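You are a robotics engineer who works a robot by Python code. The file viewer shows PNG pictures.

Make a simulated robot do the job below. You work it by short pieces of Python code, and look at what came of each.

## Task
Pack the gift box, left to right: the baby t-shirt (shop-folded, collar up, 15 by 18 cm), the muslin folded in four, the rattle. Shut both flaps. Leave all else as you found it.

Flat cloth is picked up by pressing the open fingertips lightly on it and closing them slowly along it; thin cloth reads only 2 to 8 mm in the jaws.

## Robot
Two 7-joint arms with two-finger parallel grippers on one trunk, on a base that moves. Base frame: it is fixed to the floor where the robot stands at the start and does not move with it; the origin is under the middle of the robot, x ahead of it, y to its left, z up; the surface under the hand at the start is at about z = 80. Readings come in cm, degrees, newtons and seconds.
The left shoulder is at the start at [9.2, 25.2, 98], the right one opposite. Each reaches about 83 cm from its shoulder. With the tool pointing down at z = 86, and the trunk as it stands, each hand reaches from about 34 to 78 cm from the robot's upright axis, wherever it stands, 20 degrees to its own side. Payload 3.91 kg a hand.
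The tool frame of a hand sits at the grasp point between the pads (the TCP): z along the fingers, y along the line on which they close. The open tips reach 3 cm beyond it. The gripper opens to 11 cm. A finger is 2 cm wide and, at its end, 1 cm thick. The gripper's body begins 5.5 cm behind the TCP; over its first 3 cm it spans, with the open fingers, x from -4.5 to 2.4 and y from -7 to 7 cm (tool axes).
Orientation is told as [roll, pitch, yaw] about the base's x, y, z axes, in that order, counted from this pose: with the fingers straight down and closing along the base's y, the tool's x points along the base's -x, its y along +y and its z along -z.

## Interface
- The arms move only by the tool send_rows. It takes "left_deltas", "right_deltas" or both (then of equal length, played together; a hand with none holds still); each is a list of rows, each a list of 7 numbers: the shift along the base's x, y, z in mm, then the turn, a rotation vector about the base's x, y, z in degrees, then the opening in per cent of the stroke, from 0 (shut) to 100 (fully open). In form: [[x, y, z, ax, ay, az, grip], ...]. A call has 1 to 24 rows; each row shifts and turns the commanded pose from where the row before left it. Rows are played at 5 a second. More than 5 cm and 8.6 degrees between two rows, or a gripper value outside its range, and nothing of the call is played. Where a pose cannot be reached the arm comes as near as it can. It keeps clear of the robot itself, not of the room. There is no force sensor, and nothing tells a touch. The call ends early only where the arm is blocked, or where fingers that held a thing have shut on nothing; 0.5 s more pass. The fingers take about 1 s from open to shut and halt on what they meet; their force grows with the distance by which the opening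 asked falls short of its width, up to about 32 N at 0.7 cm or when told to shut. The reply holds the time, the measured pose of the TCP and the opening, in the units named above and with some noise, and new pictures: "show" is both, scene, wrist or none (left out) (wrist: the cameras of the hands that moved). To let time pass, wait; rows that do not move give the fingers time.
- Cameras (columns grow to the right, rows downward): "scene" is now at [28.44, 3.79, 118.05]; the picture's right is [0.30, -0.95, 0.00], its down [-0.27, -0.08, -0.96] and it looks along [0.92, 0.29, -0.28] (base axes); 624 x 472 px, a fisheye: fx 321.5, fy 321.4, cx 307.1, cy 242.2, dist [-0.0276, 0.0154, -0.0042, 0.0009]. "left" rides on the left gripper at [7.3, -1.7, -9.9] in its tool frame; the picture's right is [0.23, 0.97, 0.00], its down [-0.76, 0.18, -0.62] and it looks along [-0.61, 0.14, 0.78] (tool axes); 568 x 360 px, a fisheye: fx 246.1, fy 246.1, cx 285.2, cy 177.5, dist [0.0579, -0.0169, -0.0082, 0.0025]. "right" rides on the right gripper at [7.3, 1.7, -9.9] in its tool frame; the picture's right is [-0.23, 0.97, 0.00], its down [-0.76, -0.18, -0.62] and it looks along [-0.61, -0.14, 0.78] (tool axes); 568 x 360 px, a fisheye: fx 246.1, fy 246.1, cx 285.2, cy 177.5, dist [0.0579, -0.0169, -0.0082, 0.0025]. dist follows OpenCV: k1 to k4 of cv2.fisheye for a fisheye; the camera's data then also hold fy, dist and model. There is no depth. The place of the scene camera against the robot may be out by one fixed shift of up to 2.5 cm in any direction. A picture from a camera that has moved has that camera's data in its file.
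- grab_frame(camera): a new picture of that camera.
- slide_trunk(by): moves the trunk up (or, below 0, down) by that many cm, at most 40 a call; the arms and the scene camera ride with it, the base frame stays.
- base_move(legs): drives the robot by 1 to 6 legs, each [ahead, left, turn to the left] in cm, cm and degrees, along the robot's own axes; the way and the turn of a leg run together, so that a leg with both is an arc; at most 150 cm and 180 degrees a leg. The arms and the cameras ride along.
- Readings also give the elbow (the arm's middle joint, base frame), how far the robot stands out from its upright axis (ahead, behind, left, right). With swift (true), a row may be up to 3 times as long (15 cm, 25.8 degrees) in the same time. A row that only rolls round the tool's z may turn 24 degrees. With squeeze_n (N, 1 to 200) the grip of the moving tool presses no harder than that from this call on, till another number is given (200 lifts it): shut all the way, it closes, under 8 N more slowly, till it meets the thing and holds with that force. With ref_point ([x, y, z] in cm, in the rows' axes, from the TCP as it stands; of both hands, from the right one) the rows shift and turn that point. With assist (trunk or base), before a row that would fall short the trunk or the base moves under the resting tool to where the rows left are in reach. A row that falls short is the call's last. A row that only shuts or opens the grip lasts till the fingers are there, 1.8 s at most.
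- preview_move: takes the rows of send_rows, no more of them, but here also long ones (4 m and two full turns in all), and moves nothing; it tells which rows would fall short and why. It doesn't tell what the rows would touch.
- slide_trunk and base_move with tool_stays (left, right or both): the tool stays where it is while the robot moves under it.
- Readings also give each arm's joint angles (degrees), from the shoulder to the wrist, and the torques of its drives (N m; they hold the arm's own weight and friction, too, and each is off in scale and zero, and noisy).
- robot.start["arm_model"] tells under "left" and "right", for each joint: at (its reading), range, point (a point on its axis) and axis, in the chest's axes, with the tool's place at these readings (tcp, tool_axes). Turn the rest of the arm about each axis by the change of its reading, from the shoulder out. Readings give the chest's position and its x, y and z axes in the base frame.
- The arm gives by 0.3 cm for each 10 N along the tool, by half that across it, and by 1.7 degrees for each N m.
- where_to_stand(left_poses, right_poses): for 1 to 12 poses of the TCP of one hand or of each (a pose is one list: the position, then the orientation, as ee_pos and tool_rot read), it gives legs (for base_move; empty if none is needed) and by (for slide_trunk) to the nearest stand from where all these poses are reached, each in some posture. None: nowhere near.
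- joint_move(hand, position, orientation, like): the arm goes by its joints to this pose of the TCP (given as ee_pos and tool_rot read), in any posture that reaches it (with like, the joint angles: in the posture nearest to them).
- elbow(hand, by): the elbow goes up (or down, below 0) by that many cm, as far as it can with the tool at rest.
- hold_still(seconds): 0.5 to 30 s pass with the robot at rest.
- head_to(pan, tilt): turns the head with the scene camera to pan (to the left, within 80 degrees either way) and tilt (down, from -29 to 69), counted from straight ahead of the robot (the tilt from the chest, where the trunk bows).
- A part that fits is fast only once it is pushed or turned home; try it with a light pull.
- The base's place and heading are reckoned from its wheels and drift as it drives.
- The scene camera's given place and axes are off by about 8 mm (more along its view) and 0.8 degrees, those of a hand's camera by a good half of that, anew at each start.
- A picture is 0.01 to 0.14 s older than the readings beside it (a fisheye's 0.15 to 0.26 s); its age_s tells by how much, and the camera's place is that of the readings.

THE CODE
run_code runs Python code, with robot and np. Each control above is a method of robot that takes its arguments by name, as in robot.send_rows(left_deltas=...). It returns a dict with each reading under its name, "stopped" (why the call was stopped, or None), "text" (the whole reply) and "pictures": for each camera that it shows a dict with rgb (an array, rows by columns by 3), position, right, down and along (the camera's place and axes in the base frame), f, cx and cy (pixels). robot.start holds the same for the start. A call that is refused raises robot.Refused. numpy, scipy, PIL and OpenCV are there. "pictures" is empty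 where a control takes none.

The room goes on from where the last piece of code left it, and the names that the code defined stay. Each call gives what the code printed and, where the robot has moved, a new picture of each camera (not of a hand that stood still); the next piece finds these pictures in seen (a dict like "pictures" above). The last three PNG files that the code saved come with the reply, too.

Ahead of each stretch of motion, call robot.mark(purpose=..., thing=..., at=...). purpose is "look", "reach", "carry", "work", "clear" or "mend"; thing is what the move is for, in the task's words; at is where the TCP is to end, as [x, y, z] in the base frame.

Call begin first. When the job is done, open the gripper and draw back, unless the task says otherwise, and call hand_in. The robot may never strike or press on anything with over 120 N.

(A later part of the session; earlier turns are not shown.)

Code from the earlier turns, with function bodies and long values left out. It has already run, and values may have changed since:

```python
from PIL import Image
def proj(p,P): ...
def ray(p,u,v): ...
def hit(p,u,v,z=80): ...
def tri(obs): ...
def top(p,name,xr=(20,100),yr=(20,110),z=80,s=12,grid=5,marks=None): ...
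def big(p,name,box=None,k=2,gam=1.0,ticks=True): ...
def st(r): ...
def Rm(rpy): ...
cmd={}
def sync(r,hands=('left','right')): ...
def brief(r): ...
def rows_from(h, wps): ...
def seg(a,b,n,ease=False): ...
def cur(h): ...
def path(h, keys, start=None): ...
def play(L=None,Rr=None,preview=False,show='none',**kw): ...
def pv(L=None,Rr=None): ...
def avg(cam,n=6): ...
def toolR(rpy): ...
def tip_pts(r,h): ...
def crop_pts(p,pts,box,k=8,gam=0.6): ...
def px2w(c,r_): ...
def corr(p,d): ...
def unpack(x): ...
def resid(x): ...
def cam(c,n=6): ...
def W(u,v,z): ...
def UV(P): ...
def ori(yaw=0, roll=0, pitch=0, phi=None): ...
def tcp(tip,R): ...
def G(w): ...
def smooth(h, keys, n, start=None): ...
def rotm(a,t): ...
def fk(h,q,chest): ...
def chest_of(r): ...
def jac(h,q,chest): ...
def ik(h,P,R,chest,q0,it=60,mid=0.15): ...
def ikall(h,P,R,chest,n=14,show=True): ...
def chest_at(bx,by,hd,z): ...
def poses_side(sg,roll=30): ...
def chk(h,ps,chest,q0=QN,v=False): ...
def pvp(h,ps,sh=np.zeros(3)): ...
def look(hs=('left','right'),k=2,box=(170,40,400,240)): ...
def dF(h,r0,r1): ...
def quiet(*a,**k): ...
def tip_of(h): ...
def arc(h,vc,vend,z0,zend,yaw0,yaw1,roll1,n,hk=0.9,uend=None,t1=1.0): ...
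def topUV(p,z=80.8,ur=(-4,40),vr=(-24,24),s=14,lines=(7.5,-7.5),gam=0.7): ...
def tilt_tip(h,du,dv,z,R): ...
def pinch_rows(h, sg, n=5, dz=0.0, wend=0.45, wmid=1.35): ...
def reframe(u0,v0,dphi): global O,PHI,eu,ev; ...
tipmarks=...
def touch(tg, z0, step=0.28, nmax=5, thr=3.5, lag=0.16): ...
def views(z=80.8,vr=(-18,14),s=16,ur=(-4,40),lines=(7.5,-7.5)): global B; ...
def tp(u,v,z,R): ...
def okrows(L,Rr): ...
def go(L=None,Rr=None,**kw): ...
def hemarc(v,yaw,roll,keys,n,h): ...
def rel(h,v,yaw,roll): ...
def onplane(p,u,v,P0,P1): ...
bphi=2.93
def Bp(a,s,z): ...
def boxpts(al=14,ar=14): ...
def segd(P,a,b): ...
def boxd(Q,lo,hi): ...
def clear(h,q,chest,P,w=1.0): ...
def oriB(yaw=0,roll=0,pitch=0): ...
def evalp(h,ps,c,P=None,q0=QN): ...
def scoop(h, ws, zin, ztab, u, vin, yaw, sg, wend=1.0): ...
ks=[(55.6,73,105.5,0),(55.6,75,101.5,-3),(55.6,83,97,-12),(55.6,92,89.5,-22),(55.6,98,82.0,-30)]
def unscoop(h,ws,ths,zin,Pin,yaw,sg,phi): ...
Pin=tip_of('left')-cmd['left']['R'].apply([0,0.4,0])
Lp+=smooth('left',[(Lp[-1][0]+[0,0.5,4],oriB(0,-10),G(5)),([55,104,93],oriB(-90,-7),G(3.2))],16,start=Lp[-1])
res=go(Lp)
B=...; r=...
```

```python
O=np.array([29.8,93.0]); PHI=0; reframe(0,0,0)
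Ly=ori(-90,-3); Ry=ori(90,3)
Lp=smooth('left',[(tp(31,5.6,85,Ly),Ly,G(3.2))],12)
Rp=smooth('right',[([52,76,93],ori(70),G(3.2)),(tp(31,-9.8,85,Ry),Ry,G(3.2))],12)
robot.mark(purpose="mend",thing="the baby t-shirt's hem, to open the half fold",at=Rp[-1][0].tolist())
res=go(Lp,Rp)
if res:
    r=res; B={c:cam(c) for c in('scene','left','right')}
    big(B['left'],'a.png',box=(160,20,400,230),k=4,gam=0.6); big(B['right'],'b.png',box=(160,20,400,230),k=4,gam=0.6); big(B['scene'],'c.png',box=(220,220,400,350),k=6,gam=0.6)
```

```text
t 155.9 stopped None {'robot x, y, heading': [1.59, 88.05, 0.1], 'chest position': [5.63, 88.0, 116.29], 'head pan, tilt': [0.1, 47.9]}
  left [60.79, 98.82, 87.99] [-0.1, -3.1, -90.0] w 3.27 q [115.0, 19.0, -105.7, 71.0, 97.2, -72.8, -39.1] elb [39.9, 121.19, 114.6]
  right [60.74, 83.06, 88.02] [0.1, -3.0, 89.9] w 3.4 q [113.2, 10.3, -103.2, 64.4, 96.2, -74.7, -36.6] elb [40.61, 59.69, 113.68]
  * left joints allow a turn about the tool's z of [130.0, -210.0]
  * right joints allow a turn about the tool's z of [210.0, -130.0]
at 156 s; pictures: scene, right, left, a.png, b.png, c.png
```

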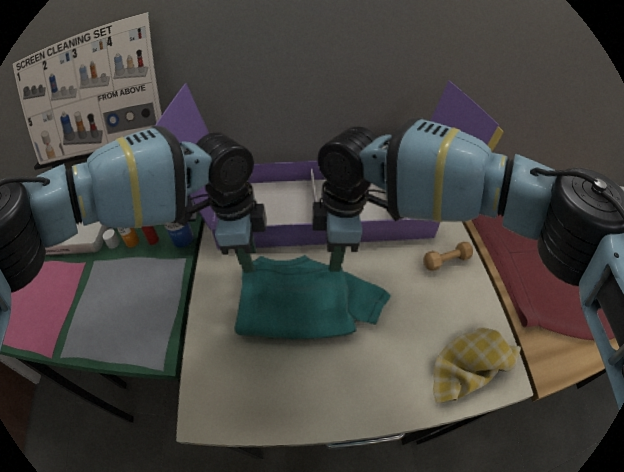

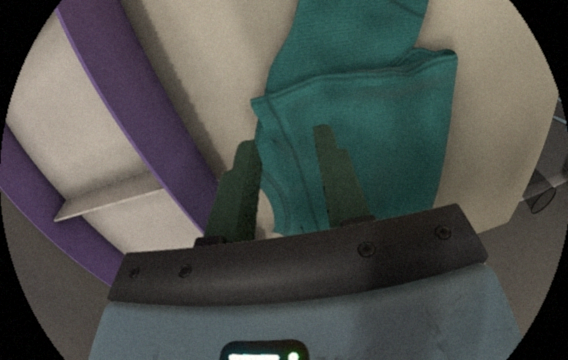

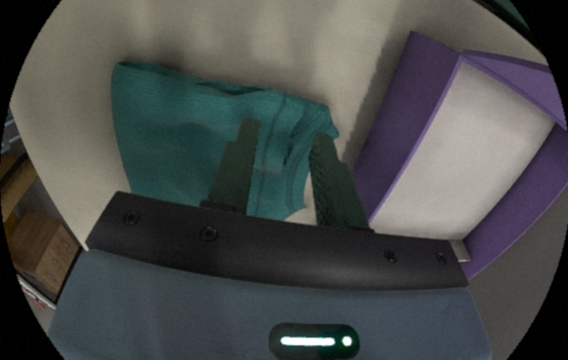

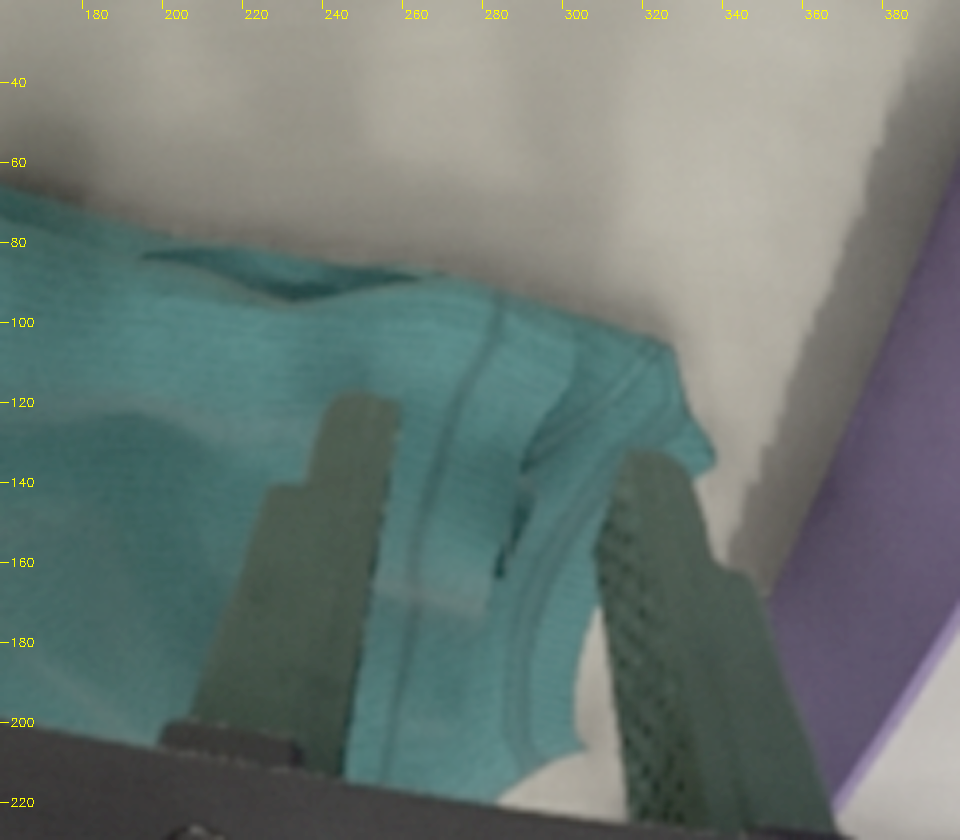

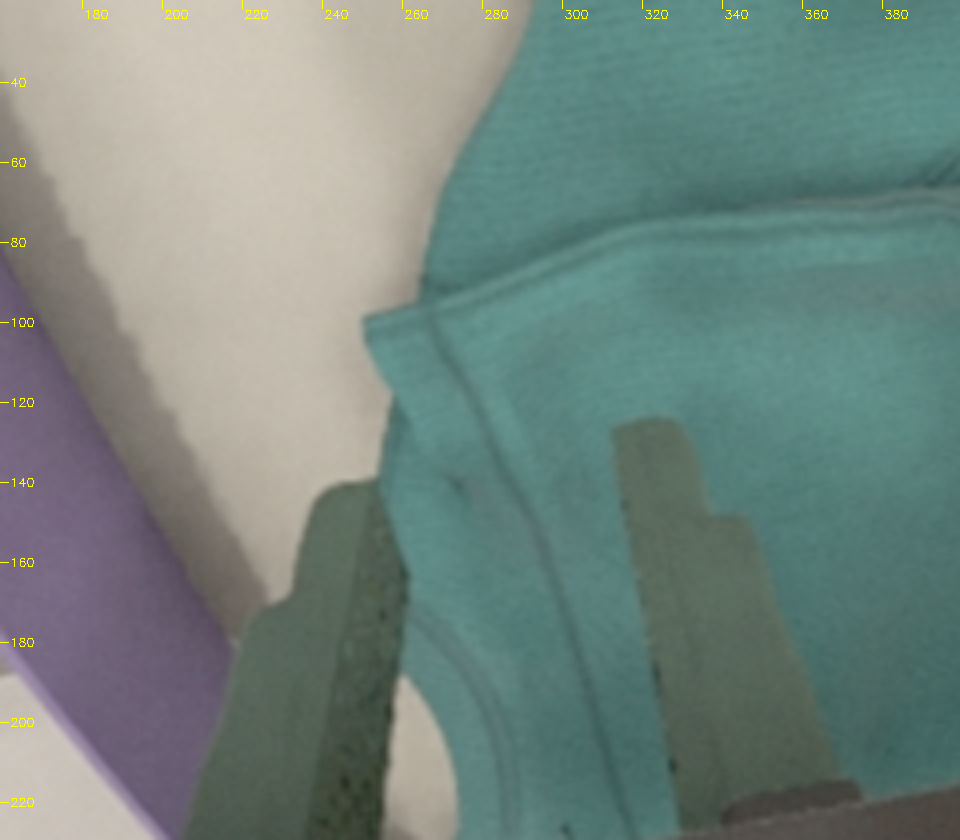

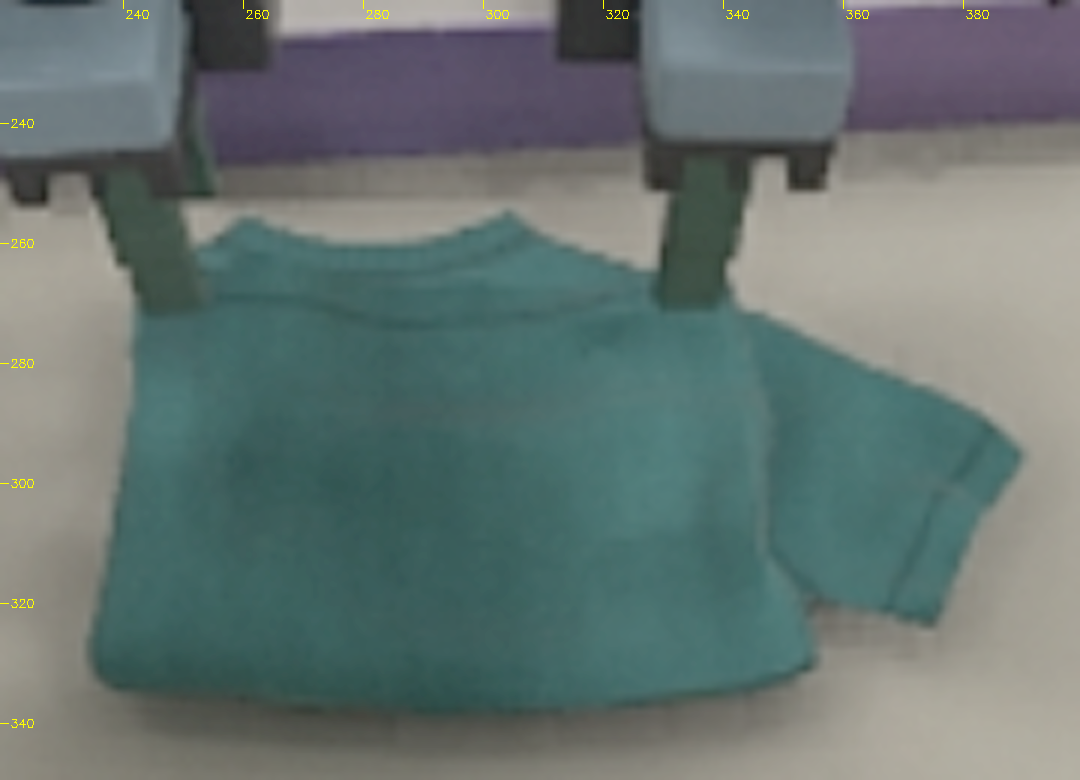

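```python
sp=lambda x,y,z=81: tuple(proj(B['scene'],[x,y,z])[0])
print('L stitch',tri([(B['left'],284,95),(B['scene'],*sp(61.6,100.6))]))
print('L hem edge',tri([(B['left'],303,103),(B['scene'],*sp(62.9,100.4))]))
print('L collar',tri([(B['left'],338,135),(B['scene'],260.5,255.5)]))
print('R collar',tri([(B['left'],306,206),(B['scene'],304.3,254.5)]))
print('R corner',tri([(B['right'],250.5,99),(B['scene'],*sp(62.7,81.6))]))
print('R fold corner',tri([(B['right'],456,54),(B['scene'],355.5,329)]))
Image.fromarray(np.hstack([topUV(B['left'],82.3,(24,38),(-2,12),40),topUV(B['right'],82.3,(24,38),(-16,-2),40)])).save('a.png')
```

```text
L stitch (array([ 60.34, 100.32,  82.46]), array([0.15, 0.15]))
L hem edge (array([ 61.66, 100.1 ,  82.44]), array([0.1, 0.1]))
L collar (array([65.32, 97.5 , 80.7 ]), array([0.05, 0.05]))
R collar (array([65.34, 88.61, 80.69]), array([0.07, 0.07]))
R corner (array([62.71, 81.55, 80.91]), array([0.06, 0.06]))
R fold corner (array([47.79, 80.14, 81.95]), array([0.11, 0.11]))
at 156 s; pictures: a.png
```

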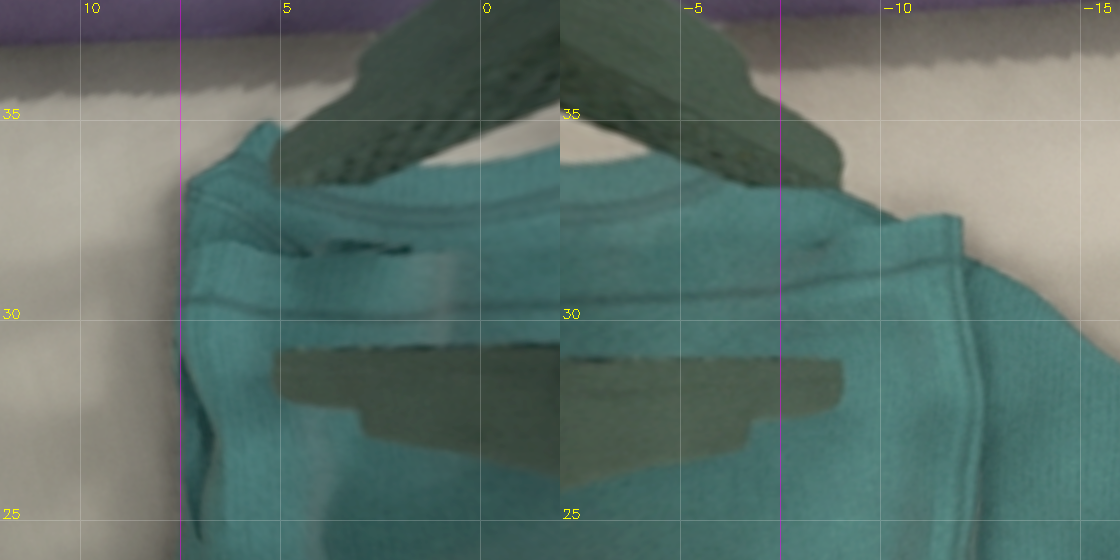

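```python
quiet(path('left',[(tp(30.9,5.7,83,Ly),None,G(3.3),2),(tp(30.9,5.7,81.85,Ly),None,None,3)]),path('right',[(tp(31.6,-9.7,82.5,Ry),None,G(3.4),2),(tp(31.6,-9.7,80.9,Ry),None,None,3)]))
B=look(k=3); import shutil; shutil.copy('h.png','a.png')
r=play(pinch_rows('left',1,n=4),pinch_rows('right',-1,n=4))
B=look(k=3); shutil.copy('h.png','b.png')
if min(r['left_gripper_width'],r['right_gripper_width'])>0.12:
    r=play(path('left',[(cur('left')[0]+[-0.8,0,3],None,0,4)]),path('right',[(cur('right')[0]+[-0.8,0,3.3],None,0,4)]))
    B=look(k=3)
```

```text
t 158.8 stopped None {'robot x, y, heading': [1.59, 88.05, 0.1], 'chest position': [5.63, 88.01, 116.34], 'head pan, tilt': [0.1, 47.9]}
  left [59.28, 98.99, 84.92] [0.0, -3.1, -90.0] w 0.3 q [112.8, 20.1, -107.7, 74.2, 95.1, -69.2, -36.6] elb [39.71, 121.9, 113.4]
  right [59.89, 83.22, 83.93] [0.1, -2.9, 89.9] w 0.35 q [109.1, 10.0, -103.9, 64.3, 93.0, -71.6, -35.7] elb [40.41, 59.79, 111.29]
  * left joints allow a turn about the tool's z of [130.0, -210.0]
  * right joints allow a turn about the tool's z of [210.0, -130.0]
t 160.1 stopped None {'robot x, y, heading': [1.59, 88.05, 0.1], 'chest position': [5.63, 88.02, 116.26], 'head pan, tilt': [0.1, 47.9]}
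  left [58.44, 98.99, 87.85] [0.0, -3.1, -90.0] w 0.3 q [115.7, 22.0, -106.3, 78.7, 95.6, -71.8, -34.4] elb [39.42, 123.0, 114.89]
  right [59.1, 83.23, 87.32] [0.1, -3.0, 89.9] w 0.35 q [113.1, 11.9, -103.9, 69.6, 94.9, -73.5, -33.0] elb [40.49, 58.7, 113.6]
  * left joints allow a turn about the tool's z of [130.0, -210.0]
  * right joints allow a turn about the tool's z of [220.0, -130.0]
at 160 s; pictures: scene, right, left, a.png, b.png, h.png
```

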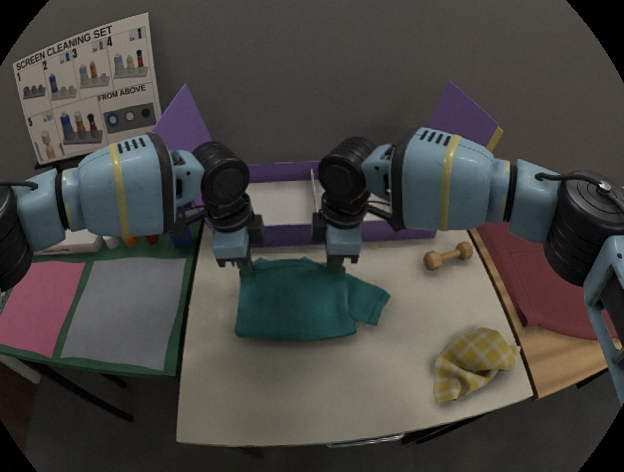

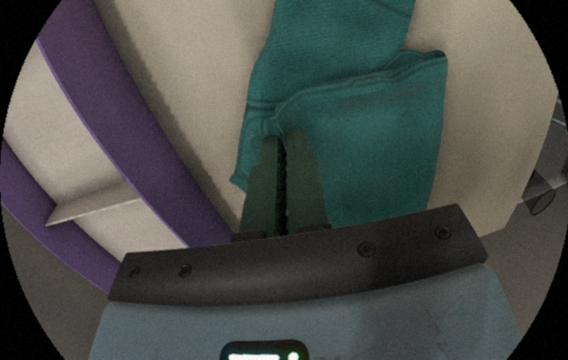

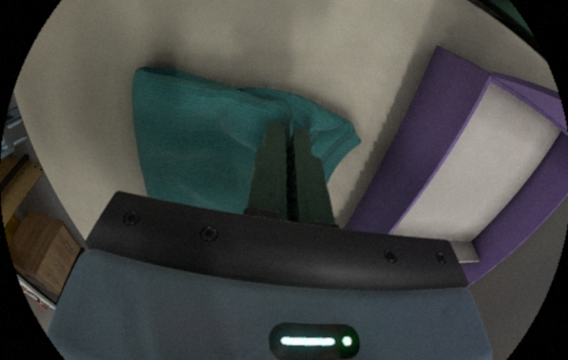

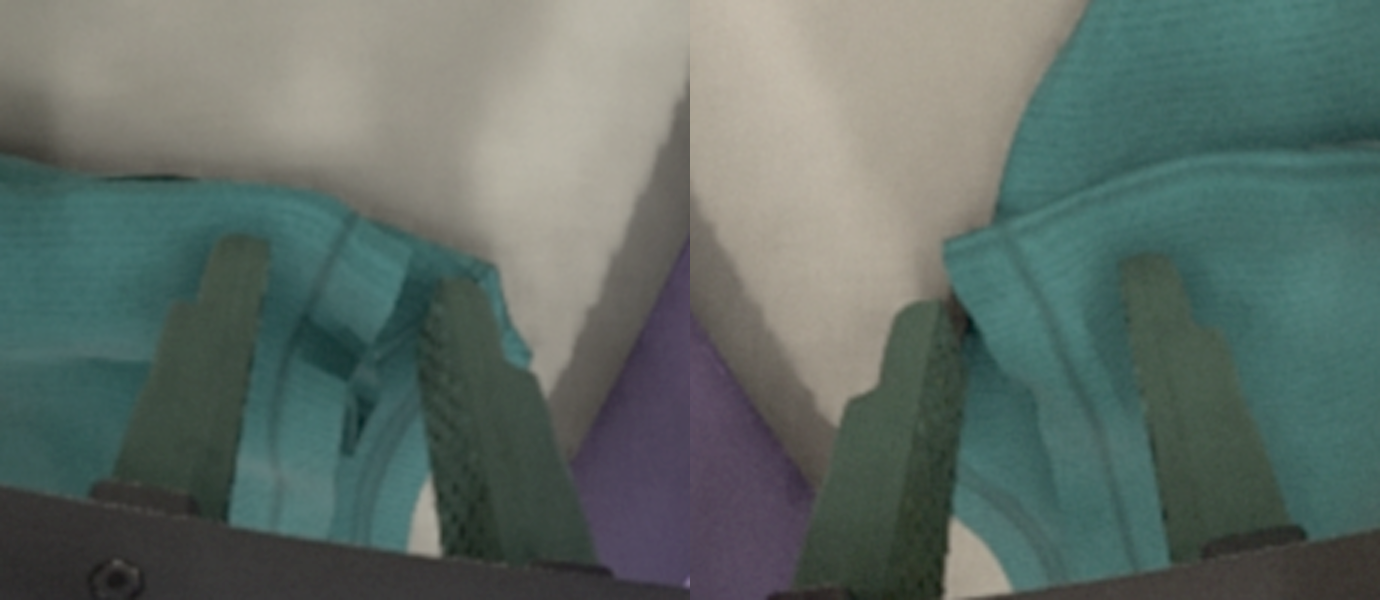

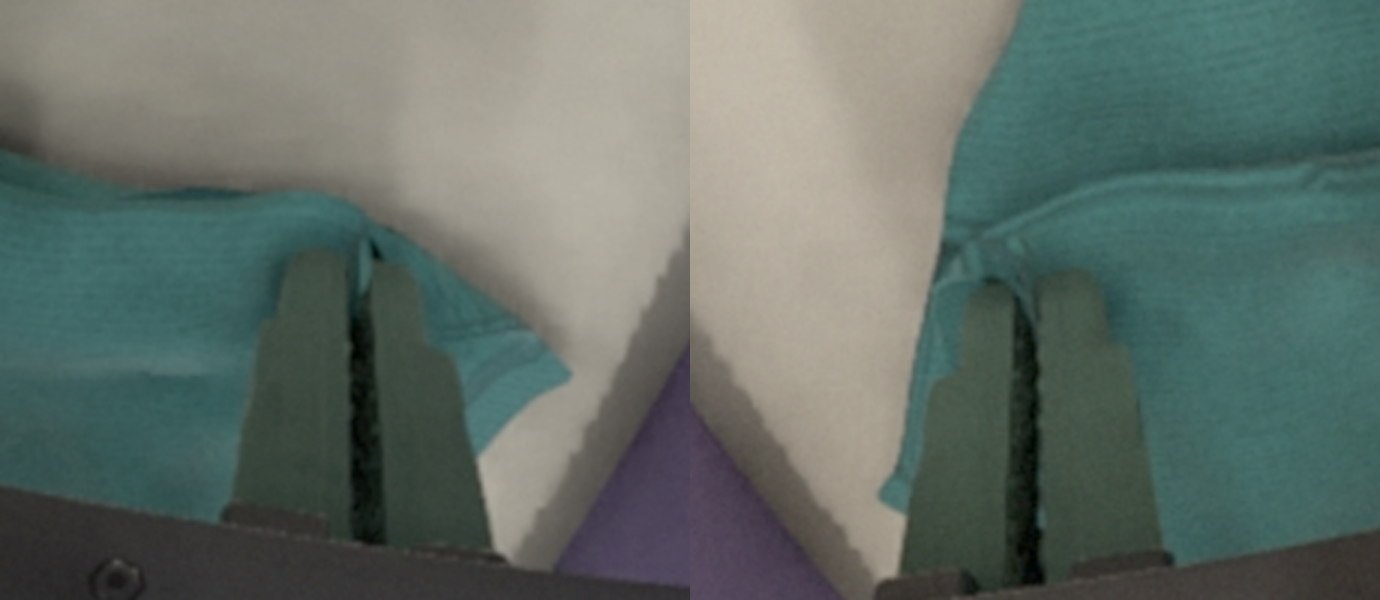

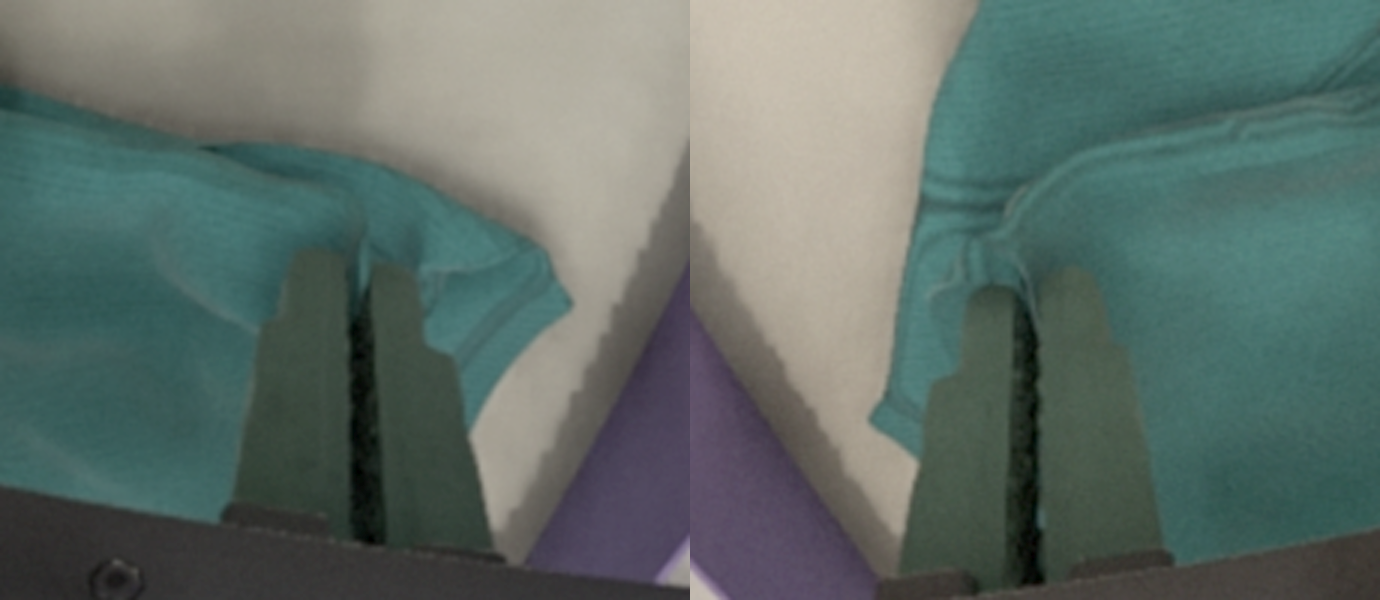

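```python
keys=[(24.5,90.0,0),(17.5,93.0,-2),(11,90.5,-5),(5.5,85.5,-8),(2.6,82.3,-10)]
Lp=hemarc(5.8,-90,-3,keys,22,'left')
Rp=hemarc(-9.9,90,3,[(u+0.5,z-0.4,p_) for u,z,p_ in keys],22,'right')
robot.mark(purpose="mend",thing="the baby t-shirt's hem, to open the half fold",at=Rp[-1][0].tolist())
res=go(Lp,Rp)
if res: r=res; views(z=80.8,vr=(-22,12),s=15)
```

```text
t 164.9 stopped None {'robot x, y, heading': [1.59, 88.05, 0.1], 'chest position': [5.65, 87.99, 116.24], 'head pan, tilt': [0.1, 47.9]}
  left [31.8, 99.02, 85.32] [10.0, -3.1, -90.5] w 0.3 q [116.5, 30.1, -118.6, 140.7, 57.6, -73.3, 26.9] elb [37.69, 127.6, 114.62]
  right [32.33, 83.01, 84.96] [-9.7, -2.8, 90.6] w 0.35 q [114.7, 18.1, -114.7, 132.6, 62.1, -74.5, 29.8] elb [39.91, 54.99, 113.91]
  * left joints allow a turn about the tool's z of [230.0, -180.0]
  * right joints allow a turn about the tool's z of [170.0, -200.0]
at 165 s; pictures: scene, right, left, h.png, a.png
```

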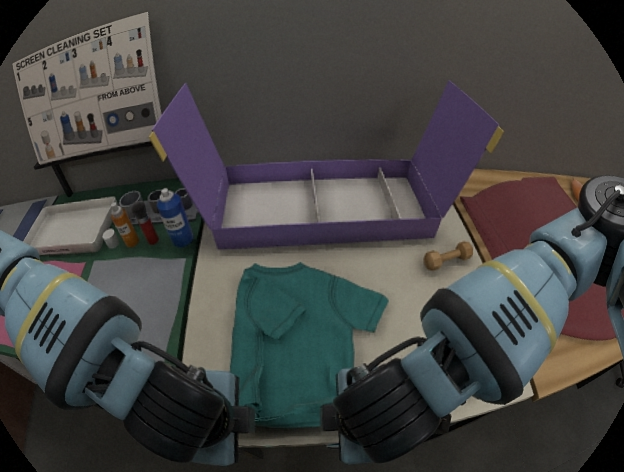

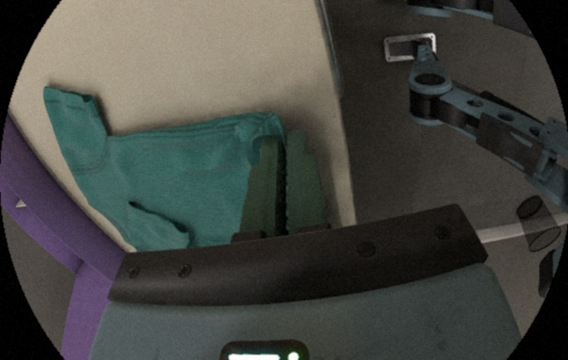

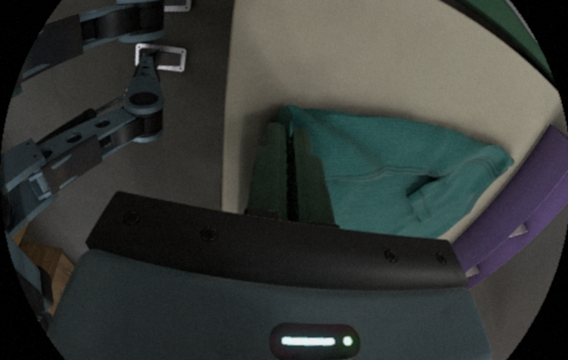

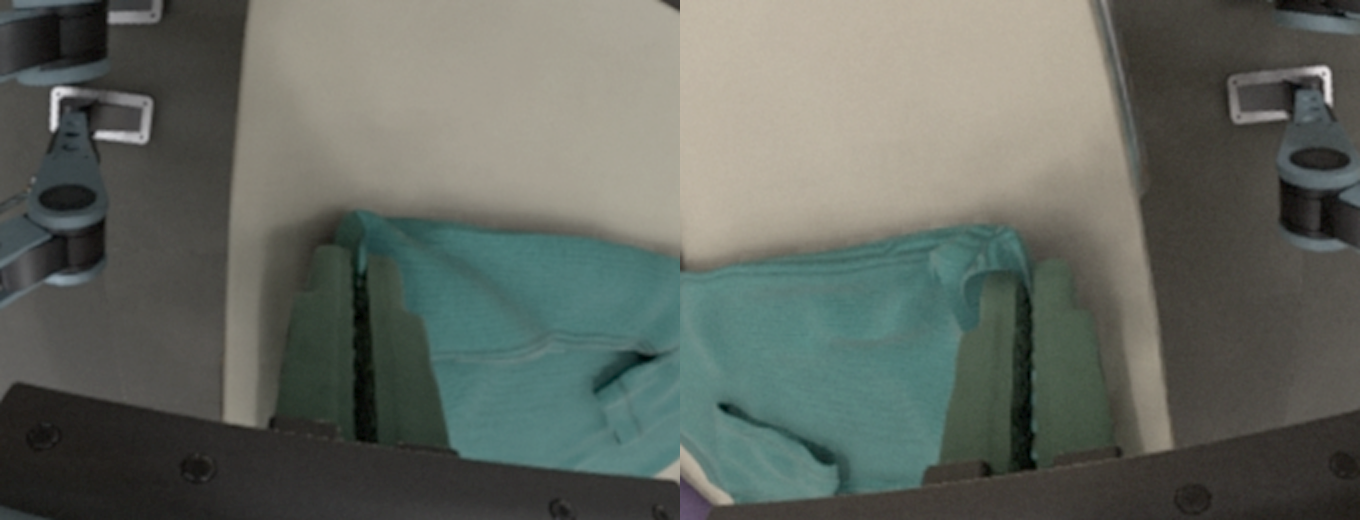

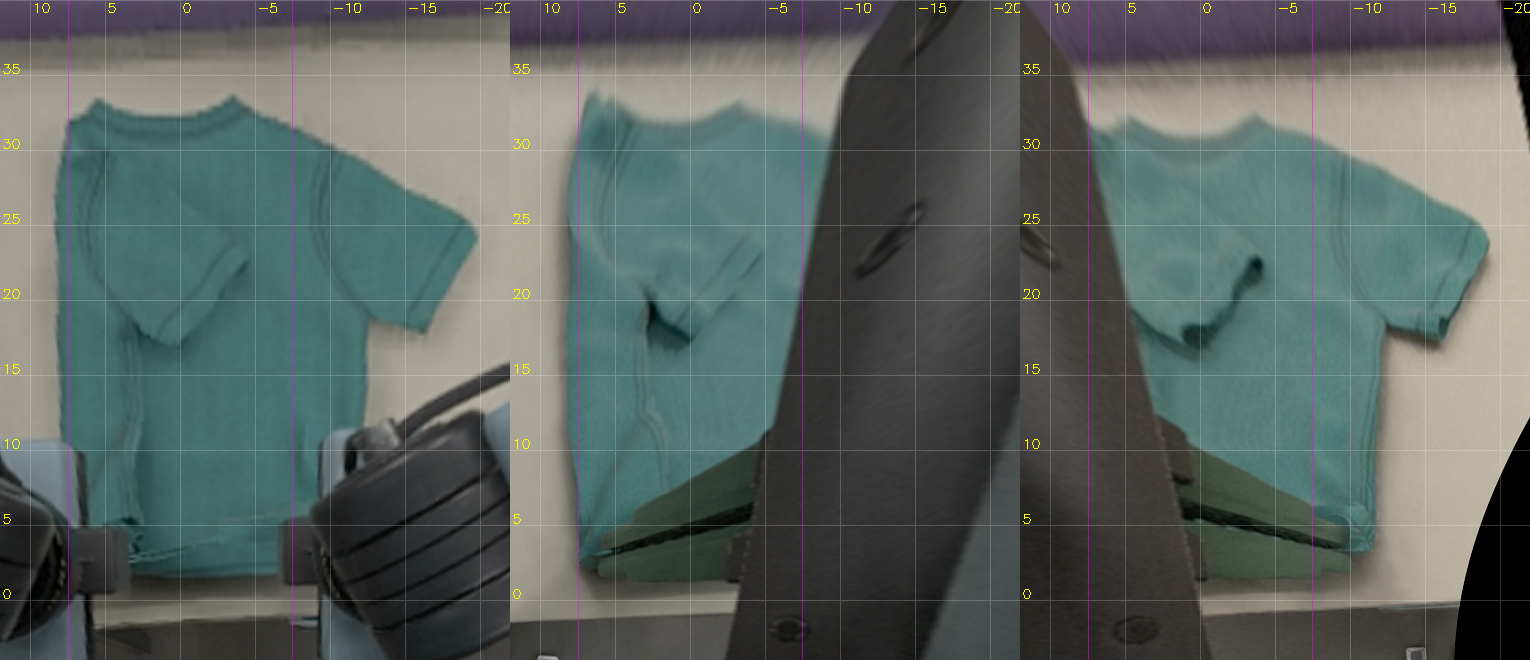

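```python
def rel2(h,v,yaw,roll,u0,z0):
    o=lambda p_: ori(yaw,roll,p_)
    return path(h,[(tp(u0-0.6,v,z0,o(-6)),o(-6),G(1.6),1),(tp(u0-1.3,v,z0,o(0)),o(0),G(2.4),2),(tp(u0-4.3,v,z0+0.1,o(8)),o(8),None,5),(tp(u0-4.8,v,z0+3.5,o(12)),o(12),None,2)])
res=go(rel2('left',5.7,-90,-3,2.6,82.2),rel2('right',-9.9,90,3,3.1,81.8))
if res: r=res; views(z=80.8,vr=(-22,12),s=15)
```

```text
t 167.6 stopped None {'robot x, y, heading': [1.59, 88.05, 0.1], 'chest position': [5.61, 87.99, 116.38], 'head pan, tilt': [0.1, 47.9]}
  left [28.08, 98.92, 88.64] [-11.8, -2.9, -89.4] w 2.4 q [118.9, 32.9, -112.4, 137.1, 88.4, -68.2, 12.1] elb [36.91, 128.89, 116.4]
  right [28.59, 83.03, 88.33] [11.8, -2.9, 89.5] w 2.45 q [114.8, 22.1, -107.3, 129.6, 89.4, -70.4, 15.9] elb [39.3, 52.91, 114.49]
  * left joints allow a turn about the tool's z of [180.0, -160.0]
  * right joints allow a turn about the tool's z of [150.0, -180.0]
at 168 s; pictures: scene, right, left, h.png, a.png
```

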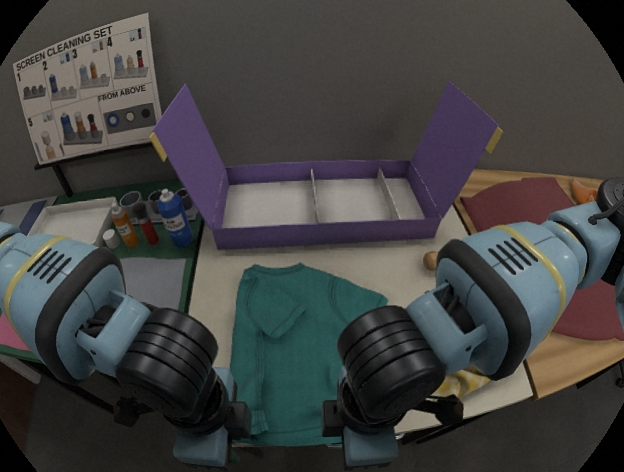

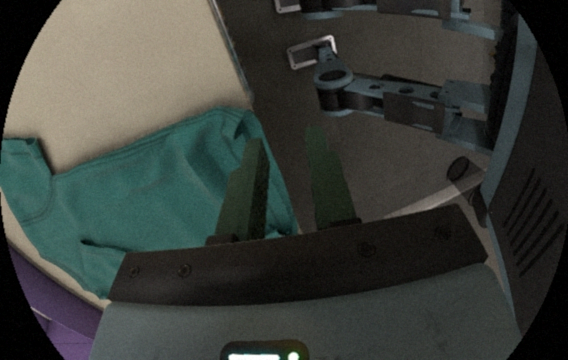

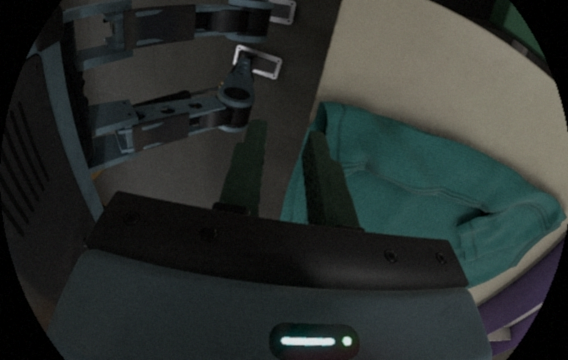

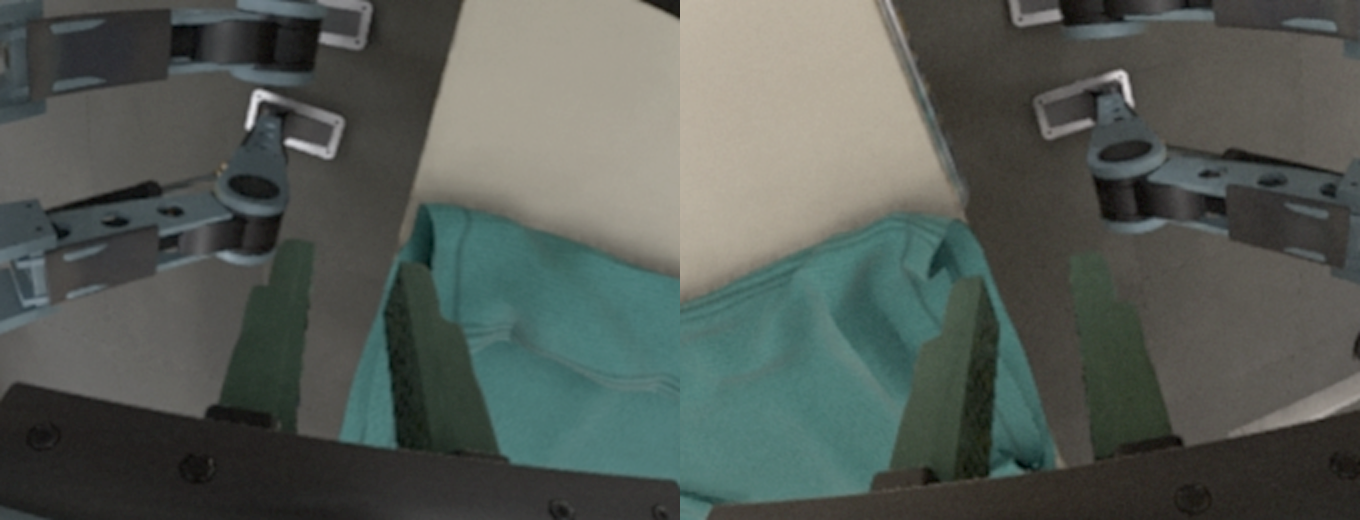

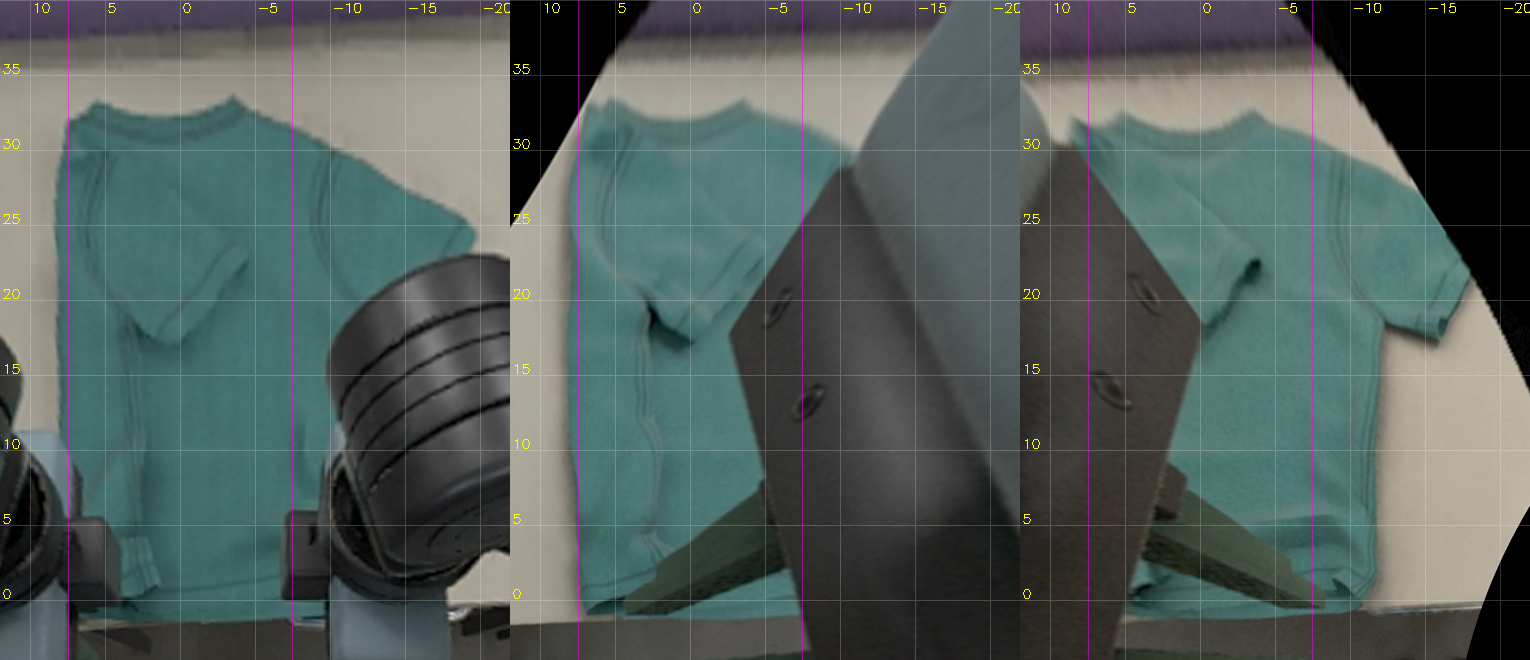

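```python
RRs=ori(-32.4)
Rp=smooth('right',[(tp(8,-20,89,ori(45)),ori(45),G(3.5)),(tp(21,-19,87,RRs),RRs,G(3.5))],20)
Lp=smooth('left',[(tp(4,5,88,ori(-5)),ori(-5),G(3))],20)
robot.mark(purpose="reach",thing="the baby t-shirt's right sleeve and hem corner",at=Rp[-1][0].tolist())
res=go(Lp,Rp)
if res:
    r=res; views(z=80.6,vr=(-22,12),s=15); big(B['scene'],'b.png',box=(280,250,420,460),k=5,gam=0.6)
```

```text
t 172.1 stopped None {'robot x, y, heading': [1.59, 88.05, 0.1], 'chest position': [5.62, 87.99, 116.36], 'head pan, tilt': [0.1, 47.9]}
  left [33.66, 98.12, 90.97] [-0.1, 0.1, -4.9] w 3.0 q [122.0, 30.6, -108.5, 133.7, 84.0, -75.0, 98.1] elb [37.52, 127.61, 118.19]
  right [50.75, 74.08, 90.05] [0.1, 0.1, -32.4] w 3.35 q [120.0, 31.9, -107.6, 101.3, 91.5, -74.4, 100.8] elb [37.09, 47.6, 117.21]
  * left joints allow a turn about the tool's z of [270.0, -70.0]
  * right joints allow a turn about the tool's z of [70.0, -270.0]
at 172 s; pictures: scene, right, left, h.png, a.png, b.png
```

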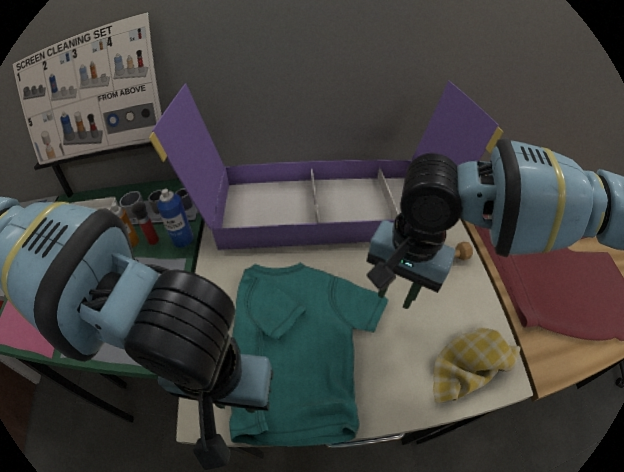

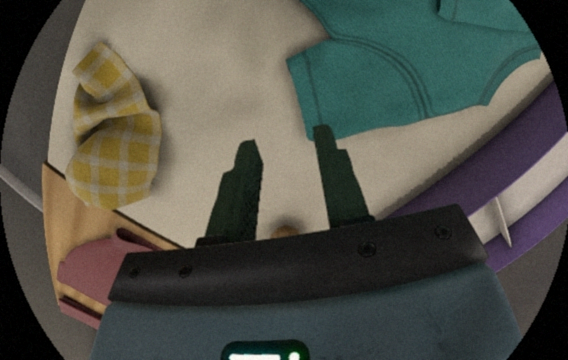

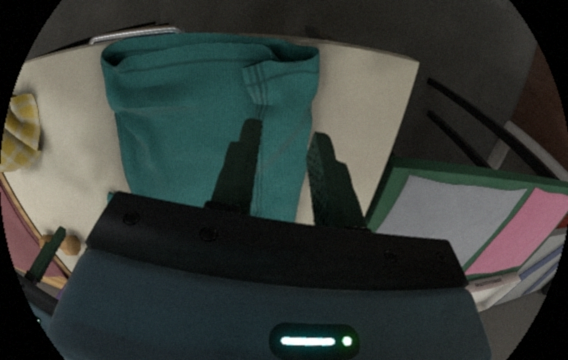

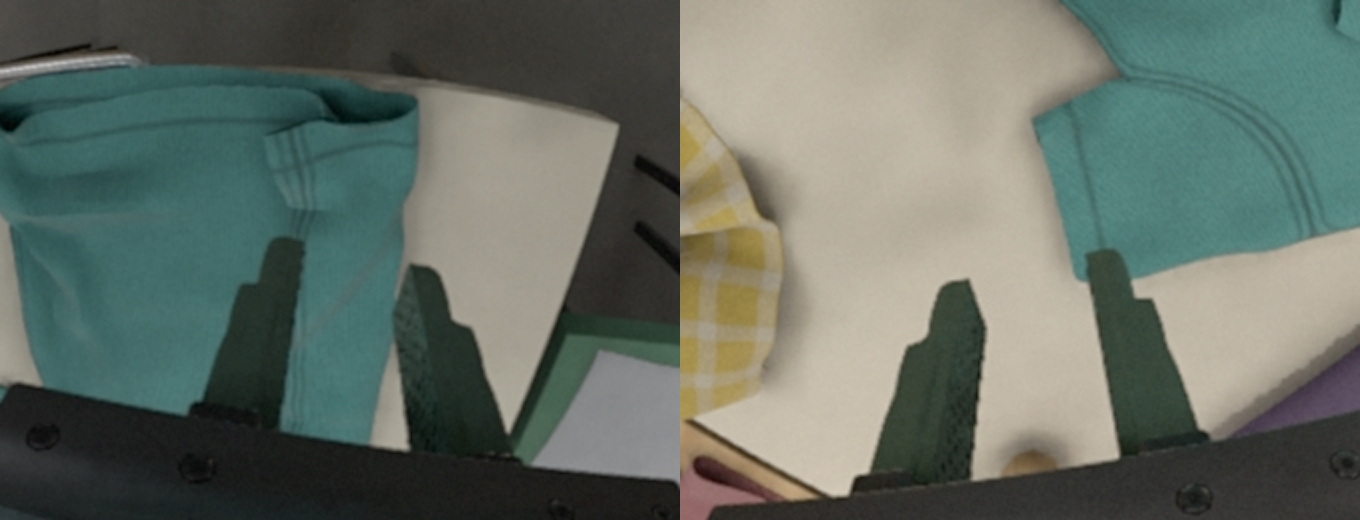

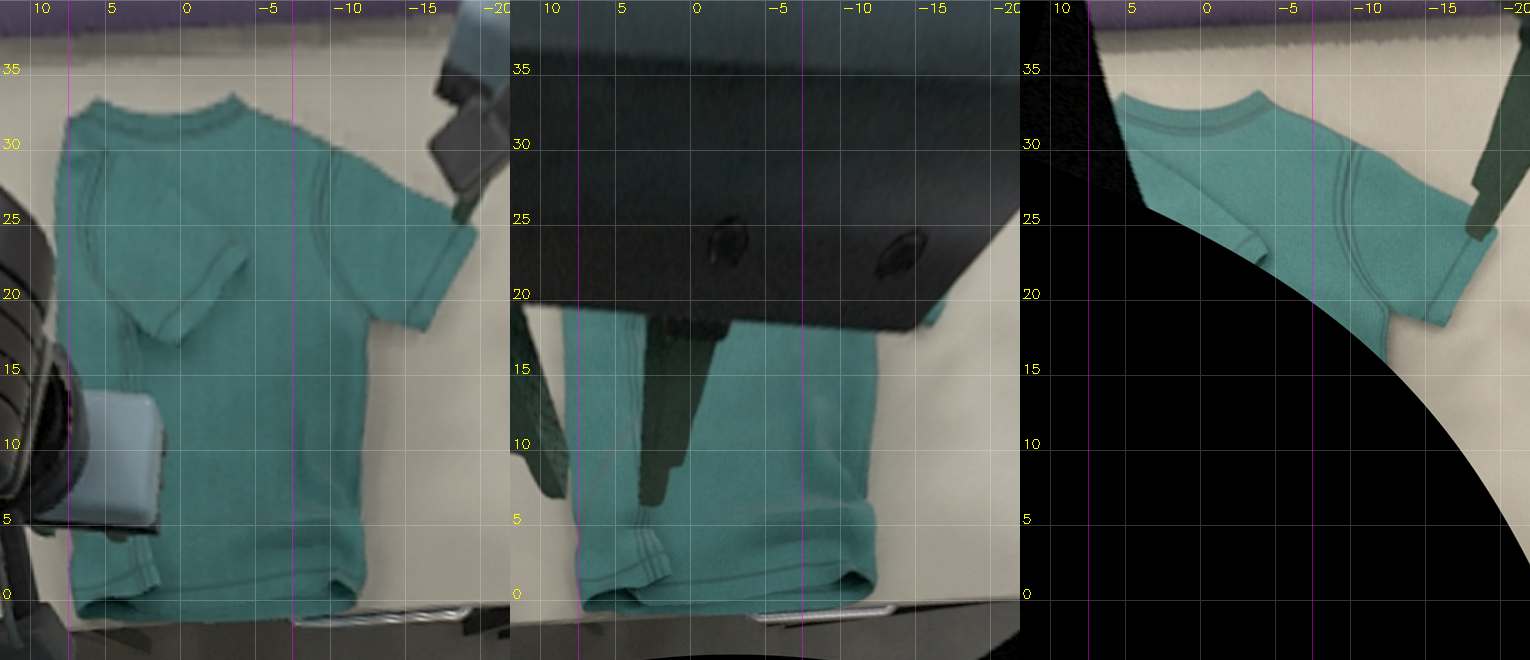

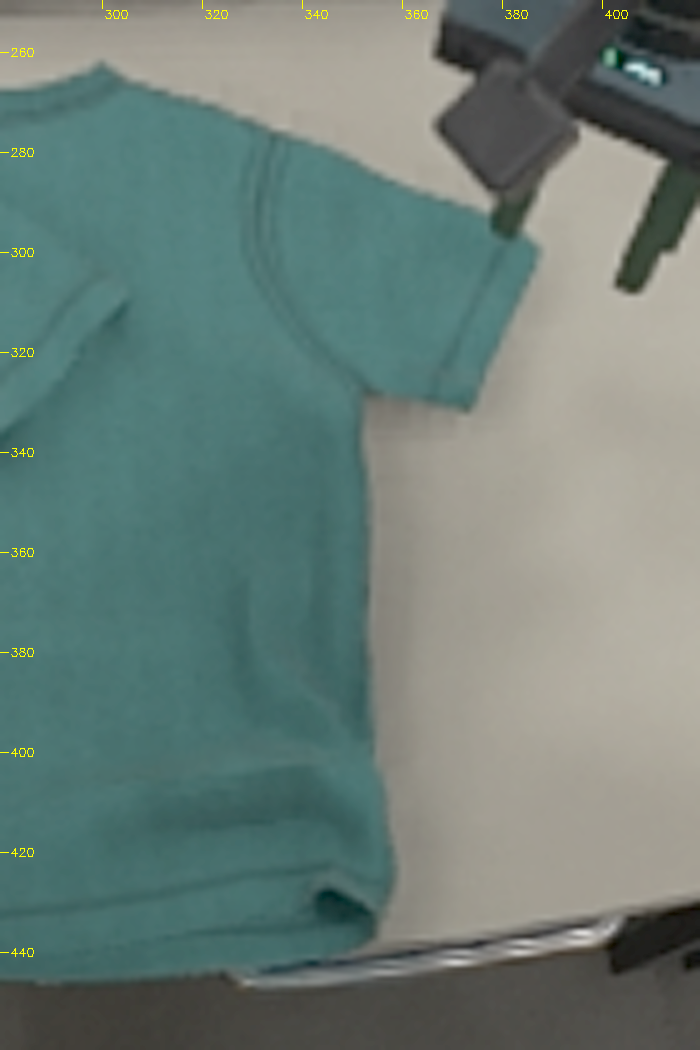

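```python
RRs=ori(-28.7,4.5); RLs=ori(0,5)
gR=W(22.0,-16.95,0); gL=W(2.2,-11.3,0)
Rp=smooth('right',[(tcp(gR+[0,0,82.2],RRs),RRs,G(3.5))],10)
Lp=smooth('left',[(tcp(gL+[0,2,86],RLs),RLs,G(2.9)),(tcp(gL+[0,0,83],RLs),RLs,G(2.9))],10)
res=go(Lp,Rp)
if res:
    r=res; B=look(k=3); shutil.copy('h.png','b.png')
    Image.fromarray(np.hstack([tipmarks(topUV(B['left'],81,(-4,12),(-20,-4),40),'left',(-4,12),(-20,-4),40),tipmarks(topUV(B['right'],80.8,(14,30),(-25,-9),40),'right',(14,30),(-25,-9),40)])).save('a.png')
```

```text
t 174.6 stopped None {'robot x, y, heading': [1.59, 88.05, 0.1], 'chest position': [5.61, 88.0, 116.4], 'head pan, tilt': [0.1, 47.9]}
  left [31.83, 81.59, 85.94] [4.9, 0.3, -0.3] w 3.0 q [114.3, -3.8, -108.2, 107.7, 85.8, -77.5, 111.8] elb [40.5, 108.12, 114.19]
  right [51.71, 75.93, 85.23] [3.8, 2.2, -28.6] w 3.35 q [113.4, 29.7, -107.4, 96.2, 88.5, -68.0, 95.2] elb [37.7, 48.68, 113.79]
  * left joints allow a turn about the tool's z of [280.0, -60.0]
  * right joints allow a turn about the tool's z of [70.0, -260.0]
at 175 s; pictures: scene, right, left, h.png, b.png, a.png
```

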